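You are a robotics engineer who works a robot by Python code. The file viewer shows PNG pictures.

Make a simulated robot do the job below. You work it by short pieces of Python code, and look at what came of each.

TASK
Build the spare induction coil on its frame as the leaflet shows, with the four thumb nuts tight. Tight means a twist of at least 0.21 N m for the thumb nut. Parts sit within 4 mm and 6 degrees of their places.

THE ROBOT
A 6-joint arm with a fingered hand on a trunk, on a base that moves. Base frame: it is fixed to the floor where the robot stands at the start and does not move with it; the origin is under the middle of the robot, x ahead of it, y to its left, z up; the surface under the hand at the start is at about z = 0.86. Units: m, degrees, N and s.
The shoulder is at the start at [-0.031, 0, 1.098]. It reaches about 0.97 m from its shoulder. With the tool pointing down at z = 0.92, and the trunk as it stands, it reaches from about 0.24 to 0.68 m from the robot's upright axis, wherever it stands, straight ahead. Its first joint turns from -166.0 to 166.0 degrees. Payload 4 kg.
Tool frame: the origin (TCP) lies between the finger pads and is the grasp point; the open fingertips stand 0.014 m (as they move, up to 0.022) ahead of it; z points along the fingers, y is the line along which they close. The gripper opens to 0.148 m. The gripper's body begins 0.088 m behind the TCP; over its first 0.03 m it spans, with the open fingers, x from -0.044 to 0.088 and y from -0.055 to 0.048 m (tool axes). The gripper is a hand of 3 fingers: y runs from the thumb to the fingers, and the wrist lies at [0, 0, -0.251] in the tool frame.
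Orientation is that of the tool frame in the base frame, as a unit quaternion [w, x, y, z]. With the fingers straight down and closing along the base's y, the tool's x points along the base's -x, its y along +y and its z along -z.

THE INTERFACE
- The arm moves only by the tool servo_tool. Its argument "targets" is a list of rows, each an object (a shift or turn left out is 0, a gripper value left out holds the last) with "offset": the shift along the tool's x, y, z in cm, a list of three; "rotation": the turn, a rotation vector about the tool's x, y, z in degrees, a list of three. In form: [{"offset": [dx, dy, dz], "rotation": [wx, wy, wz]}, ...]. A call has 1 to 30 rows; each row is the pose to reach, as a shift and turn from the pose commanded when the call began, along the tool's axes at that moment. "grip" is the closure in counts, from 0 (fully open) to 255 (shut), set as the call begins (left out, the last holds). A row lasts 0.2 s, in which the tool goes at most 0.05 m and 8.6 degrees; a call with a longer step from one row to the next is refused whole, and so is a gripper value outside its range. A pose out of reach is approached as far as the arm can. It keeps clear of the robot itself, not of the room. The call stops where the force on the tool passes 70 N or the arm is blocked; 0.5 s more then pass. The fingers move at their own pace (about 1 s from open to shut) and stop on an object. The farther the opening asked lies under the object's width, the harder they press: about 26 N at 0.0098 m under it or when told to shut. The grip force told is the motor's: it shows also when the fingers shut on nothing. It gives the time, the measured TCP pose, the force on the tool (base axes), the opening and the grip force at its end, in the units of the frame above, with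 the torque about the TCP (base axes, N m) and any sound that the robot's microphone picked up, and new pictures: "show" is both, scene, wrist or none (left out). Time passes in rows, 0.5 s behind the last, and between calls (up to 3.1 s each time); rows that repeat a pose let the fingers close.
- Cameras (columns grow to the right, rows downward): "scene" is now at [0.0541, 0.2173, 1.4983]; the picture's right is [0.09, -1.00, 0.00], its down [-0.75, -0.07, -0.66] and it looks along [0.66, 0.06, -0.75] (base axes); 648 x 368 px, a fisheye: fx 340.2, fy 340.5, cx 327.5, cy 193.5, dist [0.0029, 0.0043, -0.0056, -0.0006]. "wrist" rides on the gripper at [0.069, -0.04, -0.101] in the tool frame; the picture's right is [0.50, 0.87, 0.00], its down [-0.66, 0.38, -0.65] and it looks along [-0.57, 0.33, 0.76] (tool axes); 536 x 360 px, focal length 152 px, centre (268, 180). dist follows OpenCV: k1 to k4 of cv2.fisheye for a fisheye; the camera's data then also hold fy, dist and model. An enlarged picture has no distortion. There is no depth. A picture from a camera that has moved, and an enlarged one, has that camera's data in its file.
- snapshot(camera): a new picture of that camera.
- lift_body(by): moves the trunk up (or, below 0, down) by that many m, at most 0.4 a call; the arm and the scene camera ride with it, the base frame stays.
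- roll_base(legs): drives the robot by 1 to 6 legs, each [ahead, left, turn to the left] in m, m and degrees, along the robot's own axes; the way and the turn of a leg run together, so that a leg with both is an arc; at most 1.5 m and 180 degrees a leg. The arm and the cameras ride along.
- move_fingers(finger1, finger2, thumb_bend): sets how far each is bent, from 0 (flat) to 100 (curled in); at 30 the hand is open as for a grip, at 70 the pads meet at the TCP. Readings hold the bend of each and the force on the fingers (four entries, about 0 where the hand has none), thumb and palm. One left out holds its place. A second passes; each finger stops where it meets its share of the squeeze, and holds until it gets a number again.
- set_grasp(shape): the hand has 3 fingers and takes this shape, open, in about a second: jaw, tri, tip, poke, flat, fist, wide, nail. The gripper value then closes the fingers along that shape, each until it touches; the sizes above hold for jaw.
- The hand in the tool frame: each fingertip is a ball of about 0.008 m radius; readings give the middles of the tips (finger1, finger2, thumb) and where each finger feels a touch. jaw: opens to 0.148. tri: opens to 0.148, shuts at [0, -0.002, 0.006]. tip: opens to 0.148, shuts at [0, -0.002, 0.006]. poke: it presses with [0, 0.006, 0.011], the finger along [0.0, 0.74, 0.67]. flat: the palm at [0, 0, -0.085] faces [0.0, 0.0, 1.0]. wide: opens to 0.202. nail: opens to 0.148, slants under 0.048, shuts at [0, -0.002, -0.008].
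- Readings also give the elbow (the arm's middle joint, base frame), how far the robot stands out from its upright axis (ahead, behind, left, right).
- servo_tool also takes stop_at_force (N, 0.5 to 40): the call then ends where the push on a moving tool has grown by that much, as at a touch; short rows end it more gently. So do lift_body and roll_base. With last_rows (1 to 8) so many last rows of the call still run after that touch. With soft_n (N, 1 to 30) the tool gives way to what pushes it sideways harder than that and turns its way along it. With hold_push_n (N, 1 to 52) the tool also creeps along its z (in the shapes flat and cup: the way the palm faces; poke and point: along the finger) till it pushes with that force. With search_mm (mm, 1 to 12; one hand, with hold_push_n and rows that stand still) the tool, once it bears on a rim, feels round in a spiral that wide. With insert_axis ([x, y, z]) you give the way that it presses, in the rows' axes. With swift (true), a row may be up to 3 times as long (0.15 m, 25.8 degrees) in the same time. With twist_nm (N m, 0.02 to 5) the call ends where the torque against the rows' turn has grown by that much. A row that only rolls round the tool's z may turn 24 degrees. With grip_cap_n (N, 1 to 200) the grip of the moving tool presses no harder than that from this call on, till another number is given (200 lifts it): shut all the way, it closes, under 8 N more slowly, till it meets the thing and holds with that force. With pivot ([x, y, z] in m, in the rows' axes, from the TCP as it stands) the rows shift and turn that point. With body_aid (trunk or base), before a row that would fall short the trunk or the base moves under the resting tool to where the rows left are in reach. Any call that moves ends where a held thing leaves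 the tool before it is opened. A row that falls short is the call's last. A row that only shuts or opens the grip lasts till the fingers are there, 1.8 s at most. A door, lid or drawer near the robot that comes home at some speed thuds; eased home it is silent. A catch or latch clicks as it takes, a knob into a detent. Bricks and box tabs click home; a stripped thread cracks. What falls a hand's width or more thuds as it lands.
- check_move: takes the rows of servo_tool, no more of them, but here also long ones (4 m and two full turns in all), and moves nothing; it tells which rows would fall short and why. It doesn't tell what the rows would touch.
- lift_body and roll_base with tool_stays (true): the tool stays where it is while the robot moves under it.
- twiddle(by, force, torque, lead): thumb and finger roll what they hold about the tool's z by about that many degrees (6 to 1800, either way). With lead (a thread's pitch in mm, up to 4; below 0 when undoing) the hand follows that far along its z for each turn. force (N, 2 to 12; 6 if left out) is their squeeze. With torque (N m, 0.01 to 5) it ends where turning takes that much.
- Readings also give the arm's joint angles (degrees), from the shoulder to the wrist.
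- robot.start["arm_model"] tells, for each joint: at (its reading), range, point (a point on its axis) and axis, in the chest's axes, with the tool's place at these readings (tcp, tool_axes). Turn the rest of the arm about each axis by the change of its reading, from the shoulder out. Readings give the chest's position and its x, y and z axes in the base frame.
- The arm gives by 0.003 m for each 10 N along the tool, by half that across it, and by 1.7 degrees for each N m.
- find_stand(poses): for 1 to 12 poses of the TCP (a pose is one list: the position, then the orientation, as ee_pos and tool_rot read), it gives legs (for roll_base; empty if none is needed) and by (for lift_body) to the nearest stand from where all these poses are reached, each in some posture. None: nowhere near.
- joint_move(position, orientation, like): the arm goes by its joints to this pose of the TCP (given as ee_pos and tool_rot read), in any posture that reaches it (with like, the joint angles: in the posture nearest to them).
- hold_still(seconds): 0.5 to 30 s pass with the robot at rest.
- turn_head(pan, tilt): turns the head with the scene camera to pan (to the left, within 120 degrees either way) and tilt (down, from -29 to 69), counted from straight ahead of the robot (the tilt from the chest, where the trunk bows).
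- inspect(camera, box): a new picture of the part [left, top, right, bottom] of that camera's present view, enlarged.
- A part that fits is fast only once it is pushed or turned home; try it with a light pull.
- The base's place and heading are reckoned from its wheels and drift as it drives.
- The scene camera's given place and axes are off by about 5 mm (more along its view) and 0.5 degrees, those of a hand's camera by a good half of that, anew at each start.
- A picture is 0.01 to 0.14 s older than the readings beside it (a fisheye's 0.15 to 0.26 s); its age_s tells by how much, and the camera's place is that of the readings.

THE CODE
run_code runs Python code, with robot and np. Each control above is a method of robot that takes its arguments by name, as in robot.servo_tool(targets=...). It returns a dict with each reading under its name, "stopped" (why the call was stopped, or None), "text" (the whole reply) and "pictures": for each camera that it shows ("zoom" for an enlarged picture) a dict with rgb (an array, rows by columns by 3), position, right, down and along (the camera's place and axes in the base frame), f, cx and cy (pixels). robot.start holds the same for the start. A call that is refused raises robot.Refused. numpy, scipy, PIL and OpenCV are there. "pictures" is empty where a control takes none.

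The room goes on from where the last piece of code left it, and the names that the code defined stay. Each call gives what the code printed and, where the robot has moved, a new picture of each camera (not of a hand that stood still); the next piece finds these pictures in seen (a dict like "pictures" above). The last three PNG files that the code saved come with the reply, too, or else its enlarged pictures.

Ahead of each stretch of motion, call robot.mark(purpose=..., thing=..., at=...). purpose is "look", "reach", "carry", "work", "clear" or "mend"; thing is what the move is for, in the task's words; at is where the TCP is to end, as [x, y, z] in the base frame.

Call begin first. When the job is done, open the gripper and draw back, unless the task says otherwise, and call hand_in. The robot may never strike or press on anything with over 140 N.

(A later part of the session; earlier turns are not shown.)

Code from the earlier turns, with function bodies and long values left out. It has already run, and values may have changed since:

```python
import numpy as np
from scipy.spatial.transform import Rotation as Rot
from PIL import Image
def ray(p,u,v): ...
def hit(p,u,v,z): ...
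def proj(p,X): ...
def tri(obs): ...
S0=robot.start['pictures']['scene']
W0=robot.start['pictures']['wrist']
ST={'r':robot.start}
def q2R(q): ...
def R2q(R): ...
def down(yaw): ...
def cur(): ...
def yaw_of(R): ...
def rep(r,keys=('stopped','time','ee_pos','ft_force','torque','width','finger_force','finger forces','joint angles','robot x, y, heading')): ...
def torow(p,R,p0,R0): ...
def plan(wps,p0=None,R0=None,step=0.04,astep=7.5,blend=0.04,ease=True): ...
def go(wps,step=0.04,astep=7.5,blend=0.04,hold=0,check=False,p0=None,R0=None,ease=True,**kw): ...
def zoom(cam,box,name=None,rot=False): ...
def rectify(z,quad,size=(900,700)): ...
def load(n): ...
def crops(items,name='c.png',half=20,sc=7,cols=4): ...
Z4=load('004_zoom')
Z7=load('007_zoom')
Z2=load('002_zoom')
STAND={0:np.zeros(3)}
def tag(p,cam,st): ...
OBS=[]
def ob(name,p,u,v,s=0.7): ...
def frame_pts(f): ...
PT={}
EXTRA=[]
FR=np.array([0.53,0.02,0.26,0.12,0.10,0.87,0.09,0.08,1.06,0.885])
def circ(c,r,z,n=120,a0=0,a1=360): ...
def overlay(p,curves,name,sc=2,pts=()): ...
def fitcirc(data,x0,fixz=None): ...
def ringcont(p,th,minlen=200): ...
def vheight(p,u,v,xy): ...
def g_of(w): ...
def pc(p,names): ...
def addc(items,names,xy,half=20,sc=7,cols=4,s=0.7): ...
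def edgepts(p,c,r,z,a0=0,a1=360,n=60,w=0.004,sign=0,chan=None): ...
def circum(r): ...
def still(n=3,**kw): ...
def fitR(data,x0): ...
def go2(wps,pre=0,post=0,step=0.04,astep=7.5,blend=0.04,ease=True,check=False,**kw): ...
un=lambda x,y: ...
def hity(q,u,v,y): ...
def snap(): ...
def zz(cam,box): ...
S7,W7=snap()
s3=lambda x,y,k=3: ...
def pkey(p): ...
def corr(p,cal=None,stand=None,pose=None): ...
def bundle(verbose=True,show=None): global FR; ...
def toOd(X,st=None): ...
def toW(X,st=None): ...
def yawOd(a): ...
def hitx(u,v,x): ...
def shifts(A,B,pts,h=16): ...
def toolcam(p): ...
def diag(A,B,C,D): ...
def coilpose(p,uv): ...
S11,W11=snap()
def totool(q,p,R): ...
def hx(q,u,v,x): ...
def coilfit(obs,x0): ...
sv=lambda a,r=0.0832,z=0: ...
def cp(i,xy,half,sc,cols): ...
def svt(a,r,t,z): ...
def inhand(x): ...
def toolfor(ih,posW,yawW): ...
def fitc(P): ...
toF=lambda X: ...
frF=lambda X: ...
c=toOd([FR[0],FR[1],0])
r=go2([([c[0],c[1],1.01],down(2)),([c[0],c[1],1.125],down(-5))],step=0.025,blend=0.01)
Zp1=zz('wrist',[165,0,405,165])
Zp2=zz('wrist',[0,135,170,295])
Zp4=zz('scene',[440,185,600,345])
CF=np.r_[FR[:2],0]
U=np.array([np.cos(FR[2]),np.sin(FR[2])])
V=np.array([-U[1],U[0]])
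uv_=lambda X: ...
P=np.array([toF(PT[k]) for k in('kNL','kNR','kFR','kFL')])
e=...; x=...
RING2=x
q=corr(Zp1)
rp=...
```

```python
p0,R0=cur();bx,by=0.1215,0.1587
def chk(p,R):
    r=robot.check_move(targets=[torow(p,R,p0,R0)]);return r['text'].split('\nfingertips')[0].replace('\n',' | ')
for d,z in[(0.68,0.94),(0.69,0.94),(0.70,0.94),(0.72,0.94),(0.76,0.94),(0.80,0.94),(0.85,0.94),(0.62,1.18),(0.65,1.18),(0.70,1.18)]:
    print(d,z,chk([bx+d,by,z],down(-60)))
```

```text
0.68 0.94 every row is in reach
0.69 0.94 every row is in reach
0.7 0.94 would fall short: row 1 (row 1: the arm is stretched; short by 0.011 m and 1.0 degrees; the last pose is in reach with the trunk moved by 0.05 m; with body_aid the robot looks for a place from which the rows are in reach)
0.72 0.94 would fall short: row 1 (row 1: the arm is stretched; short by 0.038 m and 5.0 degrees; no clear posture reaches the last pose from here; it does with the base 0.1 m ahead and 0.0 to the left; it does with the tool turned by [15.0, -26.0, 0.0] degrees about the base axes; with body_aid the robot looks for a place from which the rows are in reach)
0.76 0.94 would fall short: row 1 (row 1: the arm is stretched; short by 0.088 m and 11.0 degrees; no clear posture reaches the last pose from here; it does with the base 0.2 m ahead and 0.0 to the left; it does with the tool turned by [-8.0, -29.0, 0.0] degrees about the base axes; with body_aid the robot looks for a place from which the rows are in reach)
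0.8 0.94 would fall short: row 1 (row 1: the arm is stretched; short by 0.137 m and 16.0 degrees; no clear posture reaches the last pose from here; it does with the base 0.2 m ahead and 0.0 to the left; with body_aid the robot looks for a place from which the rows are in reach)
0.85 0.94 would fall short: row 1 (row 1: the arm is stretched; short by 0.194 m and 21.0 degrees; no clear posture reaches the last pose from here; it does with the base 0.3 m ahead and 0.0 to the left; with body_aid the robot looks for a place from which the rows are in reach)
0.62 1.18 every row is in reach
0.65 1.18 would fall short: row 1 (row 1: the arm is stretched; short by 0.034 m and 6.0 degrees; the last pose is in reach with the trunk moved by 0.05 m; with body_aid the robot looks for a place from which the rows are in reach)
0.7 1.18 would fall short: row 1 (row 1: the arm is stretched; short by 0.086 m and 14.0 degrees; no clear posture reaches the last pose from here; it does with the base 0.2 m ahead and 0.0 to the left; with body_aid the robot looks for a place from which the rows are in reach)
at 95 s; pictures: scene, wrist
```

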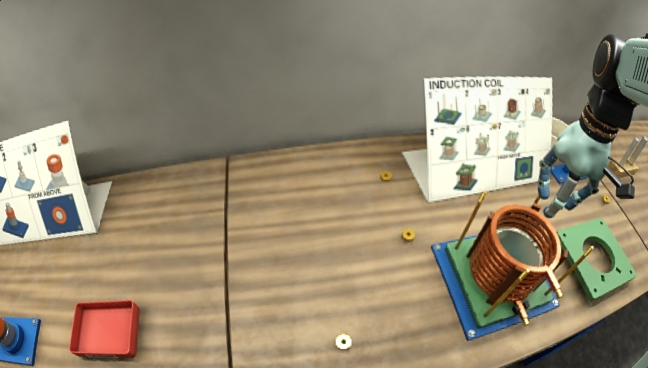

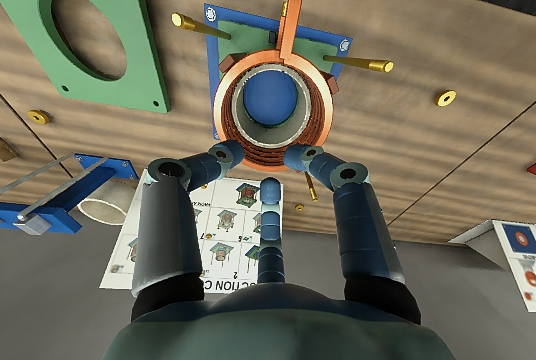

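```python
q=corr(Z4)
for a in[(335,615),(325,600),(372,609)]: print('leg foot',uv_(hit(q,*a,0.0)))
print('seam',[uv_(hit(corr(Z7),*a,0.8635)) for a in[(445,593),(200,362)]],[uv_(hit(corr(S0),*a,0.8635)) for a in[(175,340),(195,135)]])
print('far edge',[uv_(hit(corr(Z7),*a,0.8635)) for a in[(300,230),(600,198)]])
q=corr(W11);d=ray(q,14,104);o=q['position'];print('label',toOd(o+d*(0.157-o[1])/d[1])-[0.1215,0.1587,0])
# silhouette points of the trunk in W11 against the floor -> horizontal tangent distance
q=corr(W0);print('floor seen at top row of first wrist picture',[hit(q,u,0,0.05).round(2) for u in(150,220,268,320,400)])
out=Image.new('RGB',(1400,1100))
out.paste(Image.fromarray(np.array(W0['rgb'],np.uint8)).crop((170,0,370,70)).resize((1400,490),Image.BICUBIC),(0,0))
out.paste(Image.fromarray(np.array(W11['rgb'],np.uint8)).crop((0,0,150,200)).resize((450,600),Image.BICUBIC),(0,495))
out.paste(Image.fromarray(np.array(W7['rgb'],np.uint8)).crop((150,180,290,300)).resize((700,600),Image.BICUBIC),(500,495))
out=Image.fromarray(np.clip(255*(np.array(out)/255.)**0.6,0,255).astype(np.uint8));out.save('a.png')
```

```text
leg foot [ 0.3388 -0.653   0.    ]
leg foot [ 0.3696 -0.6484  0.    ]
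leg foot [ 0.3357 -0.7367  0.    ]
seam [array([ 0.316 , -0.6826,  0.8635]), array([ 0.7092, -0.6881,  0.8635])] [array([0.3293, 0.4633, 0.8635]), array([0.9751, 0.465 , 0.8635])]
far edge [array([ 1.0137, -1.1328,  0.8635]), array([ 1.0123, -1.8109,  0.8635])]
label [0.0804 0.0009 0.8536]
floor seen at top row of first wrist picture [array([ 0.36, -0.53,  0.05]), array([ 0.15, -0.17,  0.05]), array([0.01, 0.07, 0.05]), array([-0.14,  0.34,  0.05]), array([-0.38,  0.75,  0.05])]
at 95 s; pictures: a.png
```

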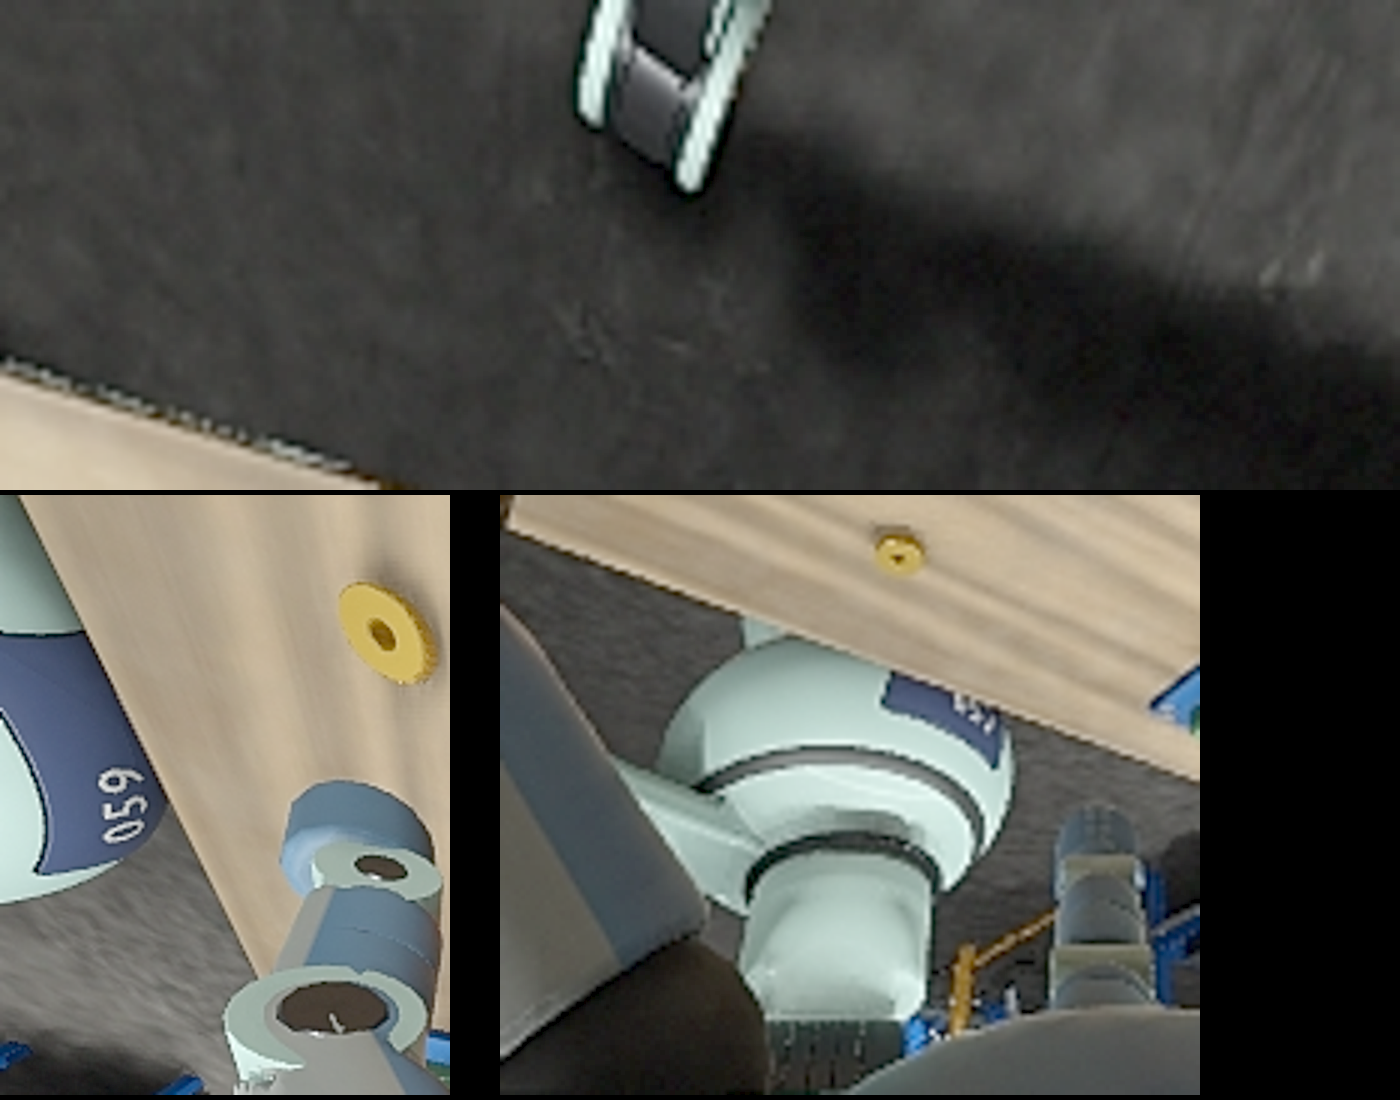

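```python
q=corr(W11);d=ray(q,42,103);o=q['position'];print('label',toOd(o+d*(0.157-o[1])/d[1])-[0.1215,0.1587,0])
robot.mark(purpose='reach',thing='upper liner ring',at=[float(RING2[0]),float(RING2[1]),0.94])
r=rep(robot.lift_body(by=0.06));print(r['chest position'],r['chest axes'],r['trunk travel left (down, up)'],r['stands out'])
```

```text
label [0.09   0.0009 0.8247]
stopped: None | time: 96.4 | ee_pos: [0.5177, 0.0272, 1.1834] | ft_force: [0.0, -0.5, 0.8] | torque: [0.03, -0.03, 0.0] | width: 0.0322 | finger_force: 0.1 | finger forces: [0.1, 0.1, 0.1, 0.1, 0.0, 0.0] | joint angles: [18.5, 3.3, 0.0, 104.5, 1.2, 67.8, -104.0] | robot x, y, heading: [0.1217, 0.1586, -0.2] | yaw -5.4 z-axis [-0.    -0.006 -1.   ]
[0.0854, 0.1577, 1.1658] [[0.9968, -0.0059, -0.0793], [0.0059, 1.0, 0.0], [0.0793, -0.0005, 0.9969]] [-0.31, 0.007] [0.45, 0.26, 0.332, 0.26]
at 96 s; pictures: scene, wrist
```

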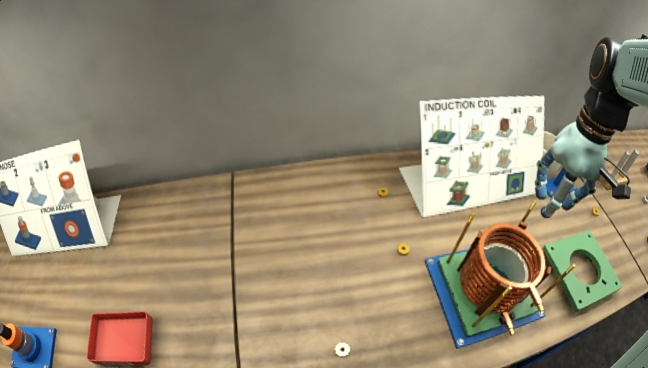

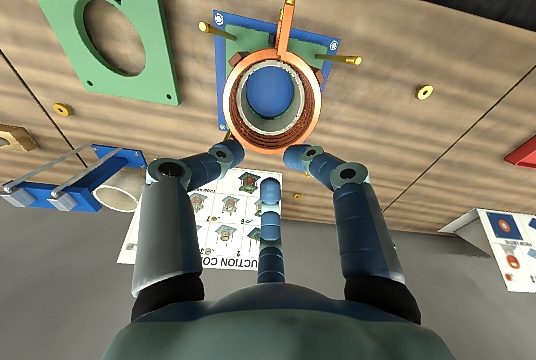

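```python
S14,W14=snap();Zq1=zz('wrist',[0,130,175,280]);Zq2=zz('wrist',[30,0,200,125]);Zq3=zz('scene',[530,195,648,320])
r=rep(robot.lift_body(by=-0.09,tool_stays=True));print(r['chest position'],r['chest axes'],r['trunk travel left (down, up)'],r['stands out'])
```

```text
stopped: None | time: 98.3 | ee_pos: [0.5189, 0.0273, 1.186] | ft_force: [1.2, -0.5, -0.2] | torque: [0.0, -0.03, -0.02] | width: 0.0322 | finger_force: 0.0 | finger forces: [0.0, 0.1, 0.1, 0.1, 0.1, 0.1] | joint angles: [19.3, 0.2, 0.0, 86.1, 3.0, 84.2, -104.4] | robot x, y, heading: [0.1216, 0.1587, -0.2] | yaw -5.4 z-axis [ 0.002 -0.006 -1.   ]
[0.06, 0.1585, 1.0751] [[0.9854, -0.0058, -0.17], [0.0059, 1.0, 0.0], [0.17, -0.001, 0.9854]] [-0.22, 0.097] [0.452, 0.303, 0.332, 0.26]
at 98 s; pictures: scene, wrist, 171_zoom.png, 172_zoom.png, 173_zoom.png
```

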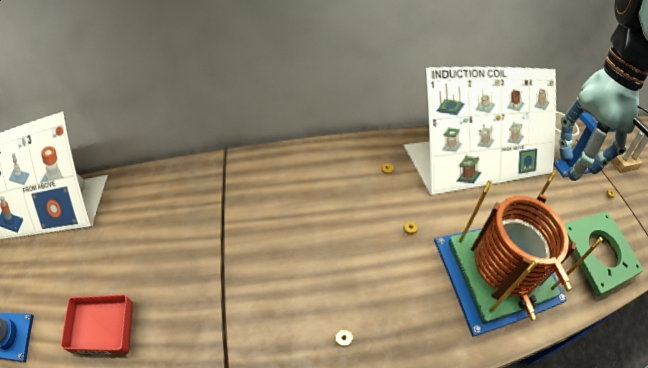

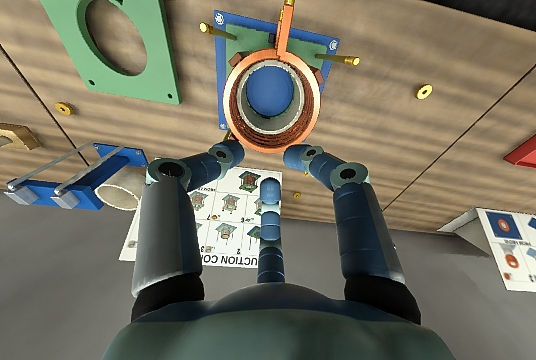

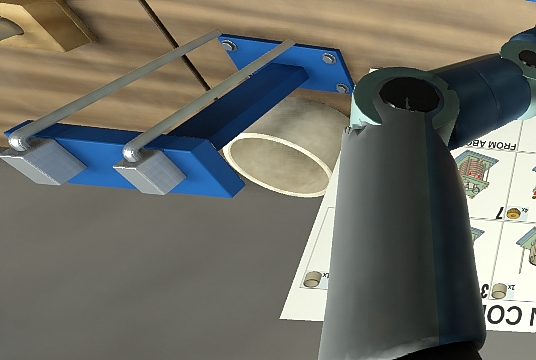

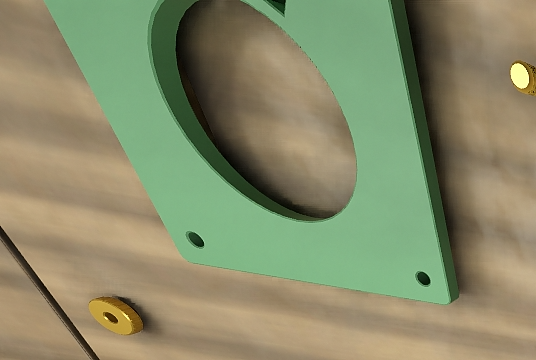

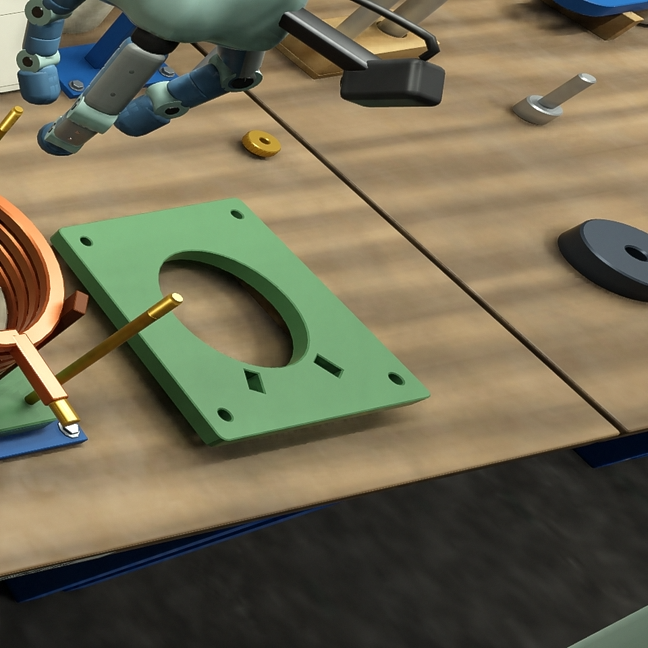

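```python
def leg_to(u,v,hd):
    bx,by,bh=ST['r']['robot x, y, heading']
    T=toOd(np.r_[u*U+v*V,0])[:2];h=yawOd(np.degrees(FR[2])+hd);th=np.radians(h-bh)
    d=Rot.from_euler('z',-bh,degrees=True).apply(np.r_[T-[bx,by],0])[:2]
    if abs(th)>1e-3:
        Vm=np.array([[np.sin(th),-(1-np.cos(th))],[1-np.cos(th),np.sin(th)]])/th;d=np.linalg.solve(Vm,d)
    print('target',T,h);return [float(d[0]),float(d[1]),float(np.degrees(th))]
L=leg_to(0.195,-0.46,12);print(L)
r=rep(robot.roll_base(legs=[L]));CS=2;STAND[2]=STAND[1].copy()
print(uv_(toW(r['robot x, y, heading'][:2]+[0])),r['stands out'])
```

```text
target [ 0.3112 -0.3883] 27.471484458569286
[0.05586062777684694, -0.5819381811036474, 27.671484458569285]
stopped: stopped in leg 1: the robot was blocked (the scanner: something stands in the base's way); the commanded pose is now the measured one | time: 107.5 | ee_pos: [0.702, -0.291, 1.1856] | ft_force: [0.4, 0.6, -0.6] | torque: [0.02, 0.0, -0.03] | width: 0.0322 | finger_force: 0.0 | finger forces: [0.0, 0.0, 0.0, 0.0, 0.1, 0.1] | joint angles: [19.3, 0.2, 0.0, 86.2, 3.0, 84.1, -104.4] | robot x, y, heading: [0.2944, -0.3447, 25.6] | yaw 20.7 z-axis [ 0.007 -0.003 -1.   ]
    stops so far : 1
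    stopped in leg 1 : the robot was blocked (the scanner: something stands in the base's way); the commanded pose is now the measured one
[ 0.1904 -0.4135  0.    ] [0.452, 0.303, 0.332, 0.26]
at 108 s; pictures: scene, wrist
```

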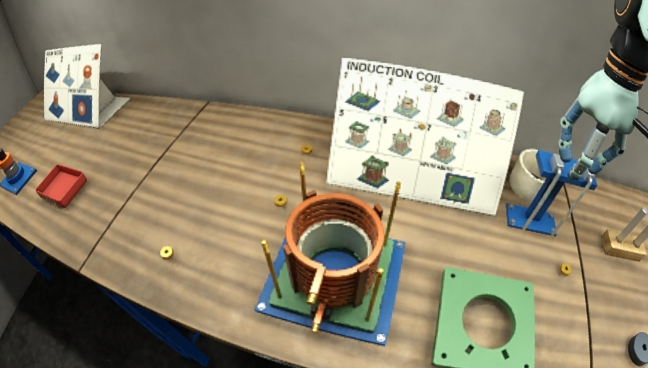

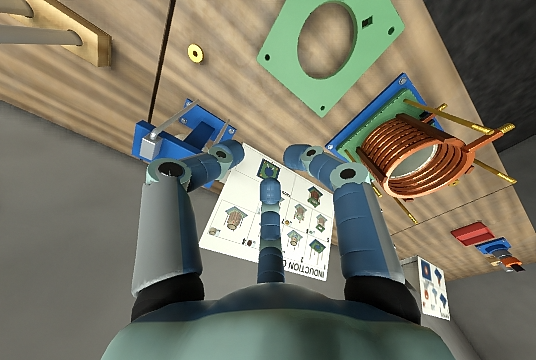

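```python
S15,W15=snap()
Zr1=zz('scene',[245,155,425,350]);Zr2=zz('scene',[485,125,615,290]);Zr3=zz('scene',[425,255,550,368]);Zr4=zz('wrist',[330,60,536,230]);Zr5=zz('wrist',[110,20,260,200]);Zr6=zz('wrist',[245,0,415,125])
nm=['bNL','bNR','bFR','tNL','tNR','tFL','tFR','n2'];nm2=['bNR','tNL','tNR','tFL'];it=pc(Zr1,nm)+pc(Zr4,nm2);crops(it,'a.png',half=28,sc=5)
Image.fromarray(np.array(Zr2['rgb'],np.uint8)).resize((1296,1296),Image.BICUBIC).save('b.png')
Image.fromarray(np.array(Zr5['rgb'],np.uint8)).resize((1608,1080),Image.BICUBIC).save('c.png')
```

```text
at 108 s; pictures: a.png, b.png, c.png
```

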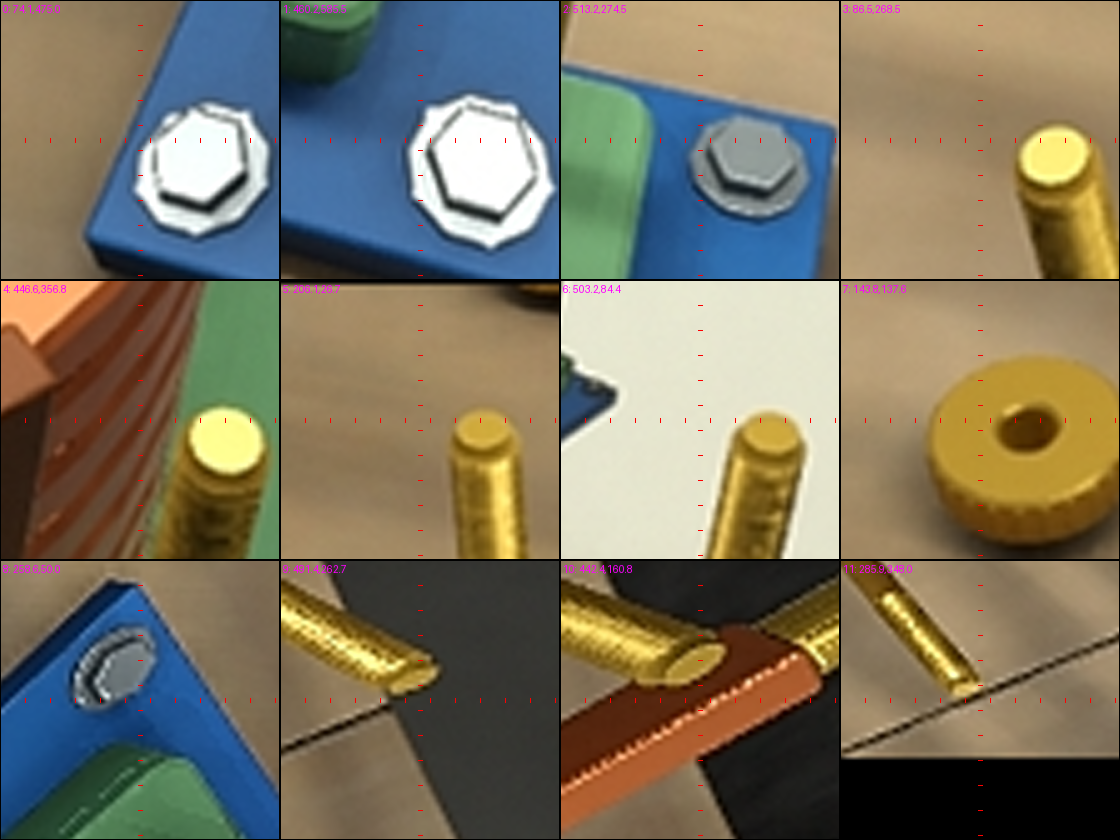

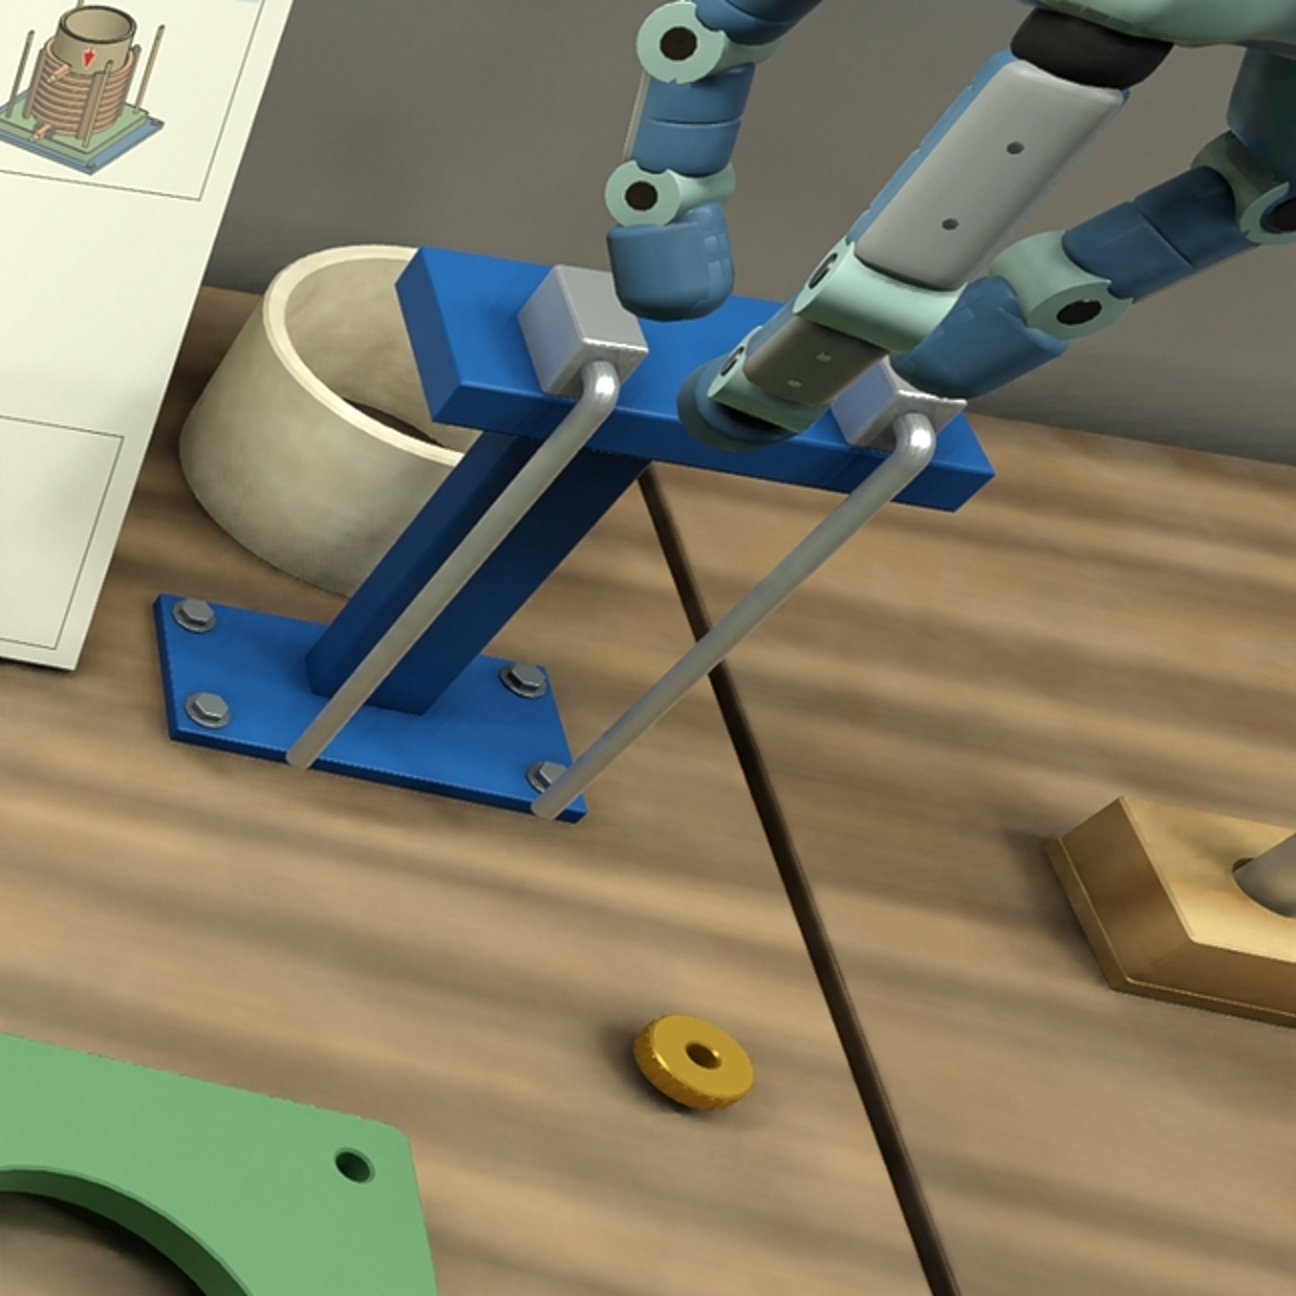

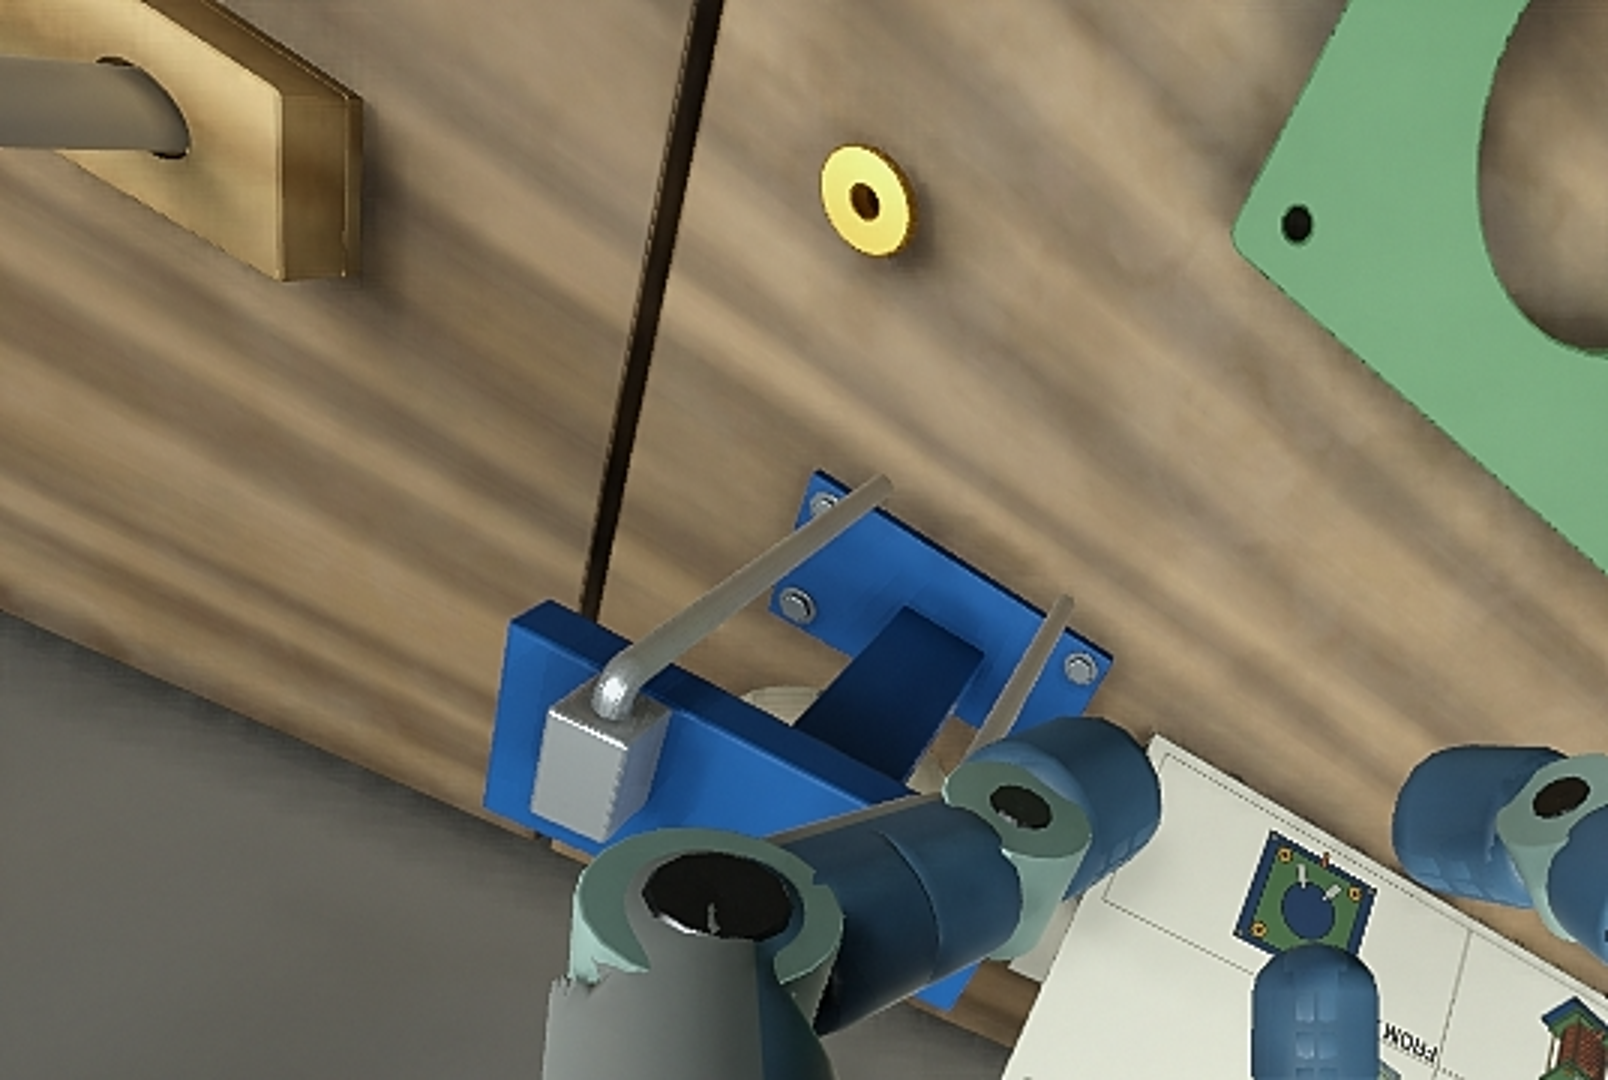

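```python
addc(it,nm+nm2,[(201,155),(484,160),(755,157),(1056,155),(226,440),(484,430),(770,433),(1028,427),(122,668),(413,679),(696,665),(966,689)],half=28,sc=5)
for n,a in[('pbNL',(208,705)),('pbFL',(195,611)),('pbFR',(524,676)),('n4',(703,1055)),('hFR',(355,1166)),('ptNL',(460,382)),('ptFL',(423,248)),('ptNR',(996,474)),('lBR',(75,669))]: ob(n,Zr2,*s3(*a,2),1)
for n,a in[('pbNL',(1079,669)),('pbFR',(795,605)),('n4',(865,201)),('hFR',(1297,223)),('ptNR',(512,623)),('ptFL',(948,1010)),('lBR',(1154,735))]: ob(n,Zr5,*s3(*a),1)
ob('n4',Z4,*s3(954,436,2),0.7);ob('hFR',Z4,*s3(885,528,2),0.7);ob('n4',Zq2,110.5,317.5,1);ob('hFR',Zq2,195,238.5,1)
bundle(show=[])
RF=Rot.from_euler('z',FR[2]);CF=np.r_[FR[:2],0]
for k in('pbNL','pbFL','pbFR','ptNL','ptFL','ptNR','lTR','lBR','n4','hFR'): print(k,uv_(PT[k]))
print('robot',uv_(toW(ST['r']['robot x, y, heading'][:2]+[0])))
x=RING2
x,e=fitR([(Zp2,np.array([s3(*a) for a in[(524,478),(545,508),(600,552),(680,588),(770,607),(820,607)]]),0.0650,0),(Z4,np.array([s3(*a,2) for a in[(640,125),(680,119),(720,126),(760,143),(783,165)]]),0.065,0),(Zr2,np.array([s3(*a,2) for a in[(400,246),(350,245),(300,260),(270,288),(262,315),(272,350),(305,392),(360,431),(420,458),(450,467)]]),0.065,0)],x)
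print('ring2',x,e,uv_(x));RING2=x
overlay(Zr2,[circ(x,0.0655,x[2]),circ(x,0.0575,x[2]),circ(x,0.0655,0.8635)],'a.png')
```

```text
cal {'scene': (array([ 0.05, -0.43, -0.02]), array([ 2.2,  3.8, -1.7])), 'wrist': (array([0.04, 0.04, 0.04]), array([-1.5,  0.3, -1.8]))}
frame [0.5171 0.0262 0.2714 0.104  0.1142 0.877  0.0821 0.082  1.0761 0.8928] 15.55
stands {0: (array([0., 0.]), np.float64(0.0)), 1: (array([-0.0001, -0.0031]), np.float64(0.14)), 2: (array([-0.0022,  0.003 ]), np.float64(0.23))}
rms 0.8 [(25, 'tNL', array([-2.8,  1.1])), (81, 'n2', array([0.9, 2.6])), (140, 'ptNL', array([-10.7,  -0.1]))]
pbNL [ 0.7416 -0.4948  0.8737]
pbFL [ 0.7893 -0.4946  0.8742]
pbFR [ 0.7925 -0.6148  0.8697]
ptNL [ 0.7099 -0.4727  1.068 ]
ptFL [ 0.785  -0.4846  1.0614]
ptNR [ 0.7205 -0.6245  1.0606]
lTR [ 0.8986 -0.4442  1.1285]
lBR [ 0.7514 -0.4495  0.8687]
n4 [ 0.6297 -0.6319  0.8782]
hFR [ 0.5468 -0.5062  0.896 ]
robot [ 0.1913 -0.4069  0.    ]
ring2 [ 1.0034 -0.3054  0.9454] 1.175807935854853 [ 0.8845 -0.5638  0.9454]
at 108 s; pictures: a.png
```

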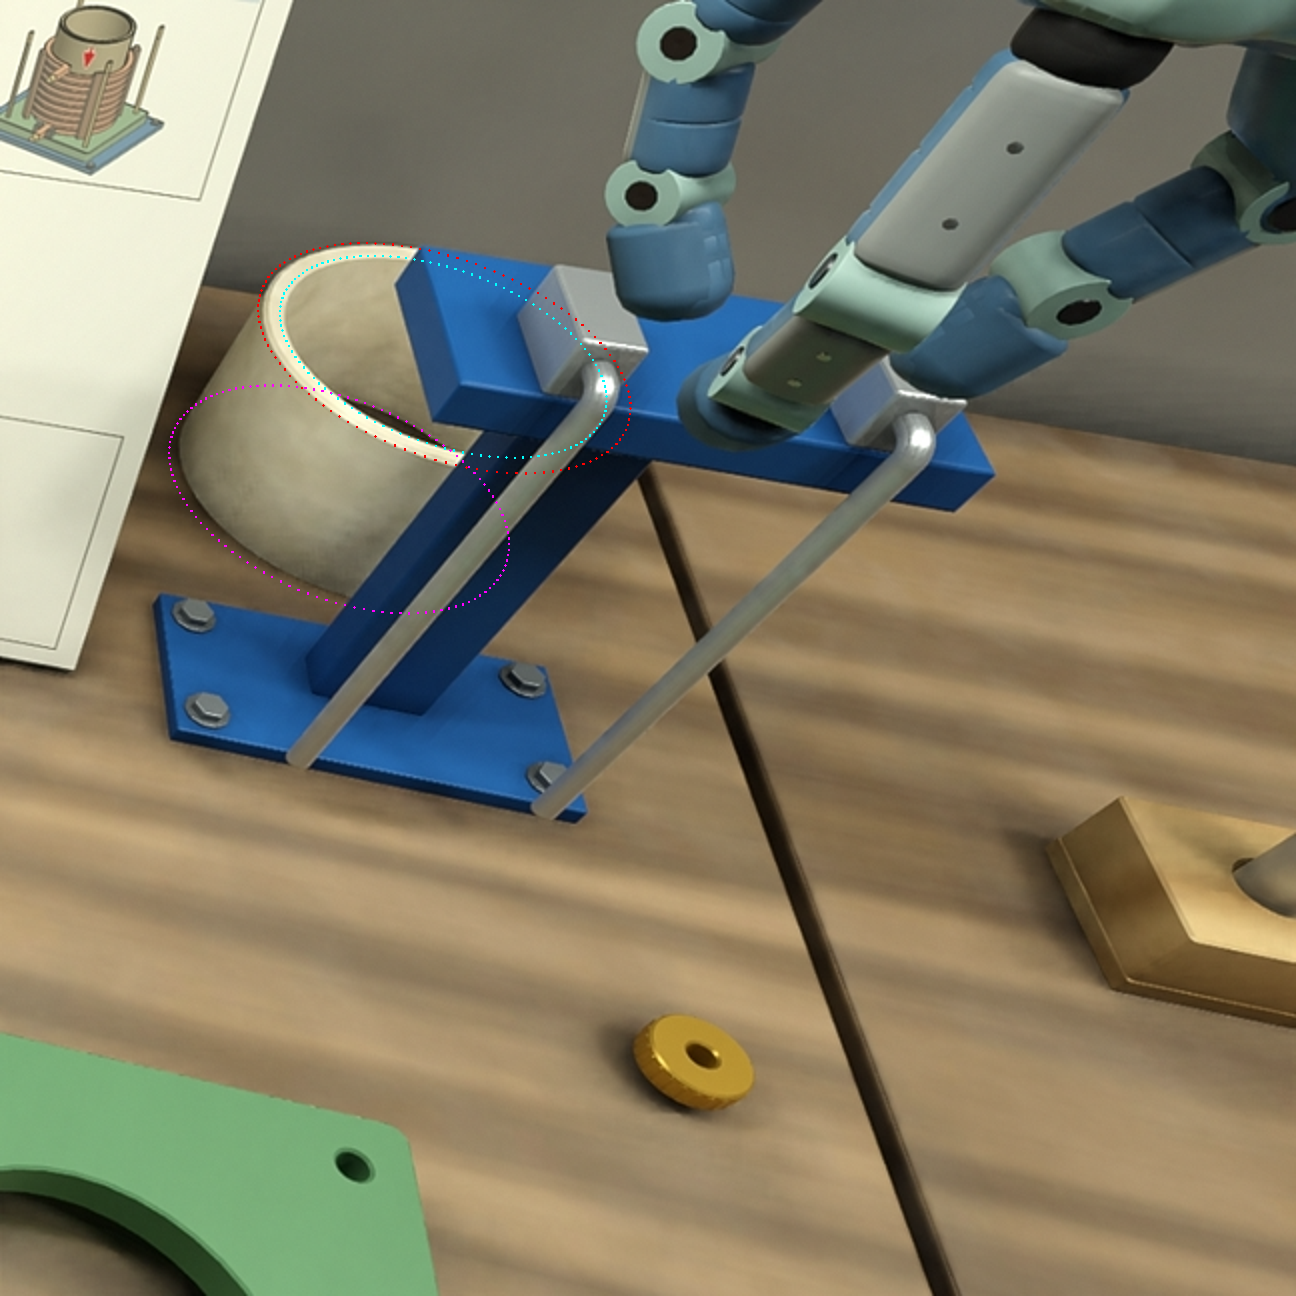

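```python
OBS.pop(140);bundle(verbose=False)
for k in('ptNL','ptFL','ptNR'): print(k,uv_(PT[k]))
q=corr(Zr2);RING2=np.array([hit(q,*proj(q,RING2)[0],0.9425)][0]);print(uv_(RING2))
def shoulder():
    r=ST['r'];A=np.array(r['chest axes']);return np.array(r['chest position'])+0.03*A[0]
def lean(p,yaw,ang,toward=None):
    """hand pointing down, wrist leaning by ang toward the shoulder (odometry frame)"""
    d=(shoulder() if toward is None else np.array(toward))-np.array(p);d[2]=0;d/=np.linalg.norm(d)
    return Rot.from_rotvec(np.radians(ang)*np.cross([0,0,1],d))*down(yaw)
def minlean(p,L=0.716):
    for a in np.arange(0,45,0.1):
        R=lean(p,0,a)
        if np.linalg.norm(np.array(p)+R.apply([0,0,-0.251])-shoulder())<=L: return a
c=toOd(RING2);print(c,shoulder())
for z in(0.93,0.97,1.0,1.05,1.1,1.14,1.18): print(z,minlean([c[0],c[1],z]),minlean([c[0],c[1],z],0.72))
d=shoulder()-c;near=np.degrees(np.arctan2(d[1],d[0]))%360;YR=near+20+60-210;print(near,YR)
P=lambda z,ex=0:(np.r_[c[:2],z],lean(np.r_[c[:2],z],YR,minlean([c[0],c[1],z])+ex))
mid=toOd(np.r_[0.76*U-0.555*V,1.19])
W=[(mid,lean(mid,YR-8,10)),P(1.15)]
go2(W+[P(1.1),P(1.05),P(1.0),P(0.935)],check=True)
```

```text
ptNL [ 0.7002 -0.4591  1.0741]
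ptFL [ 0.7851 -0.4841  1.0616]
ptNR [ 0.7179 -0.6218  1.0634]
[ 0.8882 -0.5658  0.9425]
[ 1.0087 -0.3139  0.9425] [ 0.2609 -0.3617  1.0704]
0.93 9.5 8.6
0.97 11.100000000000001 10.200000000000001
1.0 12.700000000000001 11.8
1.05 15.8 14.9
1.1 19.700000000000003 18.8
1.14 23.3 22.400000000000002
1.18 27.400000000000002 26.5
183.65107851974227 53.65107851974227
15 every row is in reach
fingertips at the last pose, as now bent (base frame): [[0.991, -0.323, 0.924], [1.011, -0.295, 0.928], [1.036, -0.333, 0.933]]
at 108 s; pictures: scene, wrist
```

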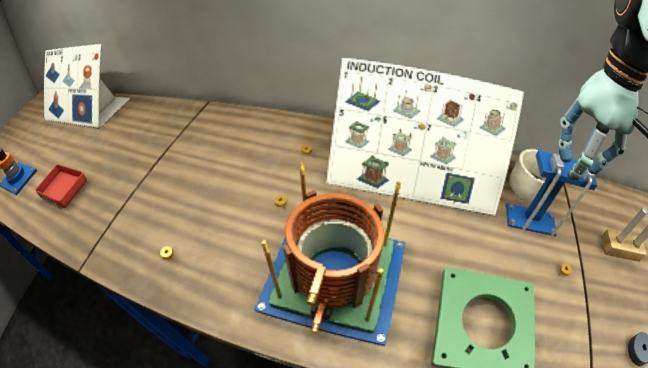

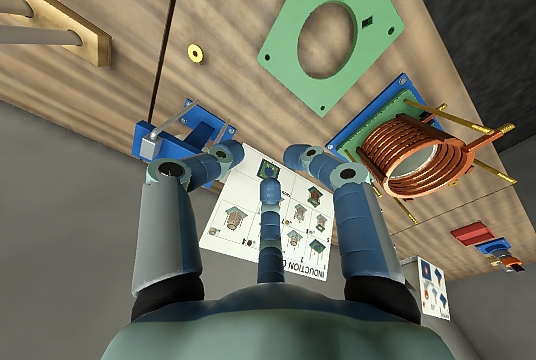

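```python
r=go2(W,grip=12,step=0.035,astep=6);print(r['fingertips'],r['shape'])
Zs1=zz('wrist',[140,0,400,240])
Image.fromarray(np.array(Zs1['rgb'],np.uint8)).resize((1608,1080),Image.BICUBIC).save('a.png')
```

```text
stopped: None | time: 110.2 | ee_pos: [1.0075, -0.3144, 1.1501] | ft_force: [0.4, -1.1, 0.0] | torque: [0.02, 0.0, -0.04] | width: 0.14 | finger_force: 0.1 | finger forces: [0.1, 0.0, 0.0, 0.0, 0.0, 0.0] | joint angles: [24.3, 42.3, 0.0, 27.3, 4.6, 77.5, -141.4] | robot x, y, heading: [0.2945, -0.3447, 25.6] | yaw 56.4 z-axis [ 0.406  0.026 -0.914]
    joints allow a turn about the tool's z of : [310.0, -30.0]
    stops so far : 1
[[0.068, 0.0387, 0.006], [-0.0681, 0.039, 0.0056], [-0.0006, -0.0789, 0.0054]] jaw
at 110 s; pictures: scene, wrist, a.png
```

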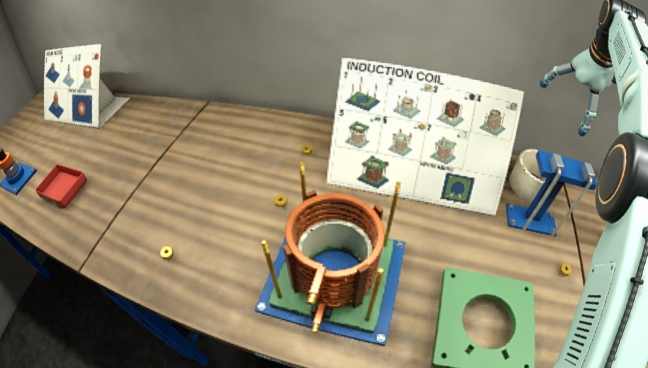

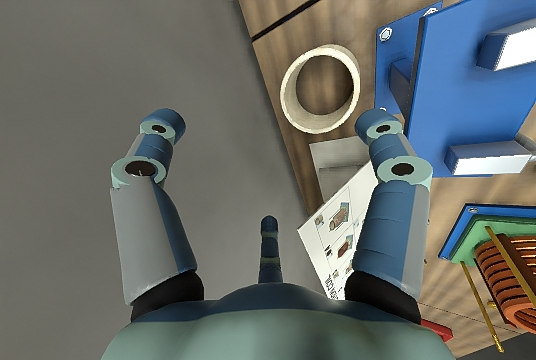

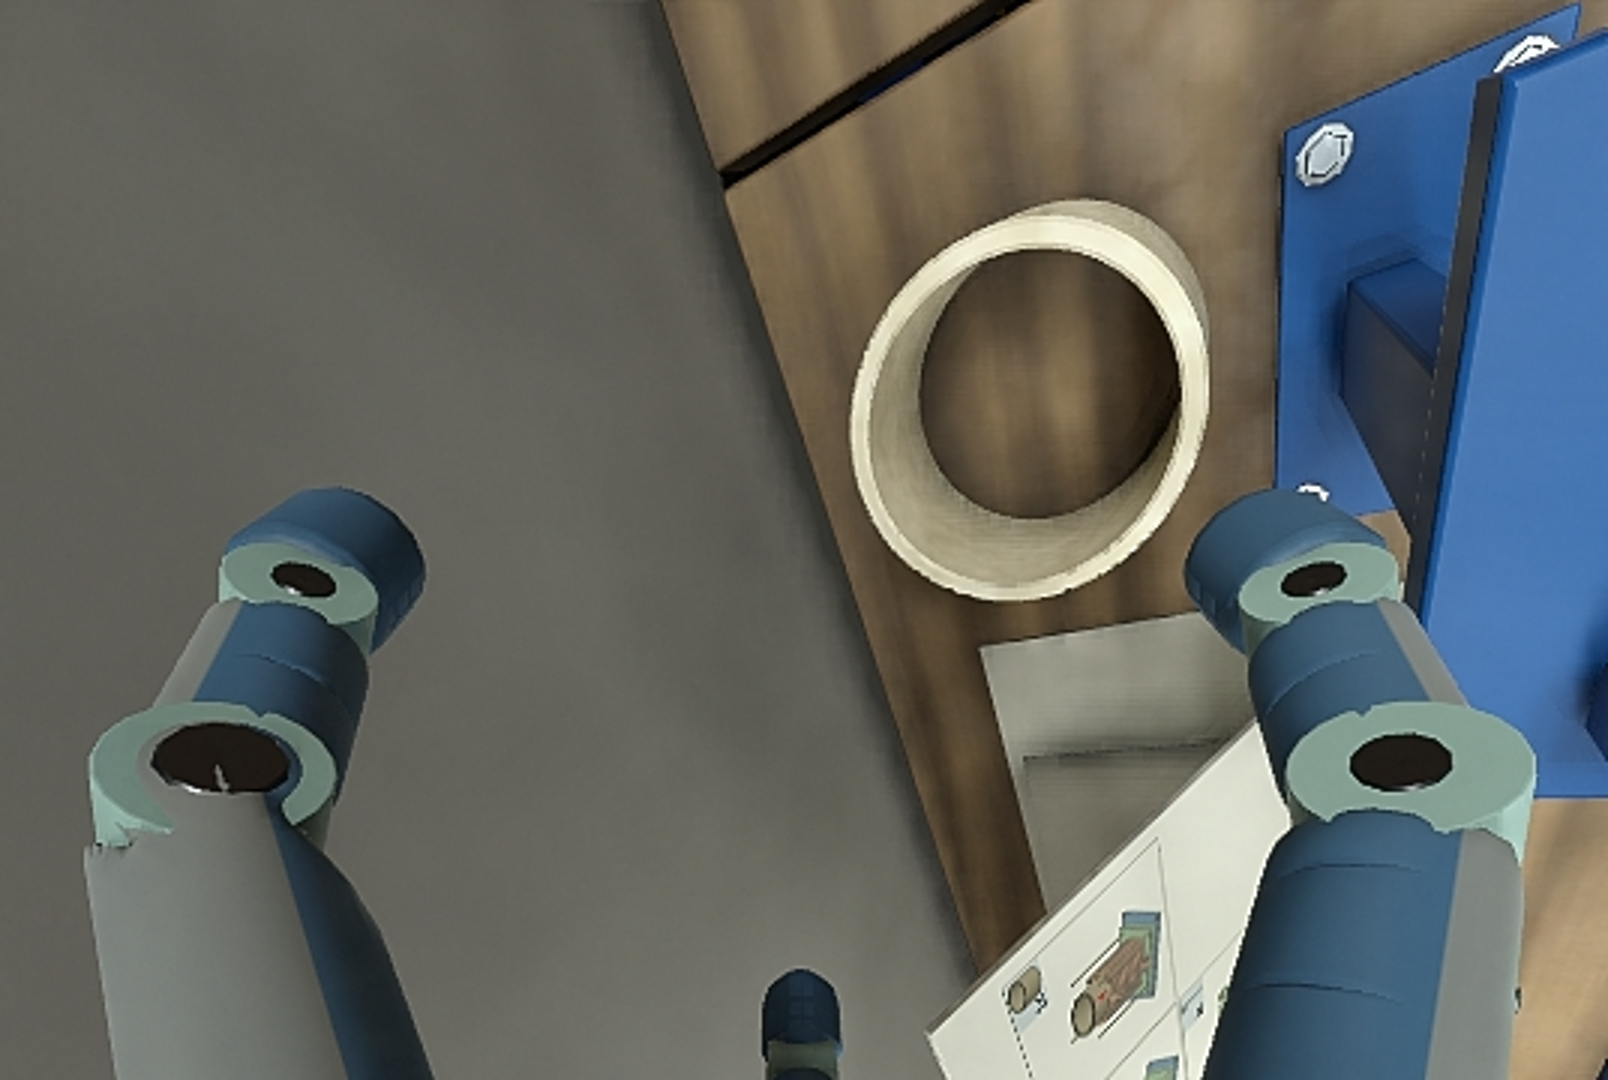

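```python
S16,W16=snap()
Zs2=zz('wrist',[400,0,536,200]);Zs3=zz('scene',[525,140,605,240]);Zs4=zz('wrist',[430,190,536,360])
ob('pbFR',Zs1,*s3(1324,154),1);ob('lTR',Zs1,*s3(927,1034),1)
bundle(verbose=False)
x=RING2.copy()
for i in range(3):
    x,e=fitR([(Zs1,edgepts(Zs1,x,0.0575,x[2],sign=1,w=0.005),0.0575,0),(Zr2,np.array([s3(*a,2) for a in[(400,246),(350,245),(300,260),(270,288),(262,315),(272,350),(305,392),(360,431),(420,458),(450,467)]]),0.0655,0)],x)
print(x,e,uv_(x));RING2=x
q=corr(Zs1);print('stand back edge',[uv_(hit(q,*s3(*a),1.062)) for a in[(1503,73),(1422,620)]],'wall',[uv_(hit(q,*s3(*a),0.864)) for a in[(725,195),(975,970)]],uv_(PT['lTR']))
overlay(Zs1,[circ(x,0.0655,x[2]),circ(x,0.0575,x[2]),circ(x,0.0575,0.864)],'a.png',sc=3)
Image.fromarray(np.array(Zs2['rgb'],np.uint8)).resize((1072,720),Image.BICUBIC).save('b.png')
Image.fromarray(np.array(Zs3['rgb'],np.uint8)).resize((1296,1296),Image.BICUBIC).save('c.png')
```

```text
[ 1.0077 -0.3071  0.9436] 0.23452759696248118 [ 0.8881 -0.5665  0.9436]
stand back edge [array([ 0.7843, -0.6225,  1.062 ]), array([ 0.7828, -0.5338,  1.062 ])] wall [array([ 1.0124, -0.6854,  0.864 ]), array([ 1.0116, -0.1195,  0.864 ])] [ 0.8998 -0.4439  1.1286]
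at 110 s; pictures: a.png, b.png, c.png
```

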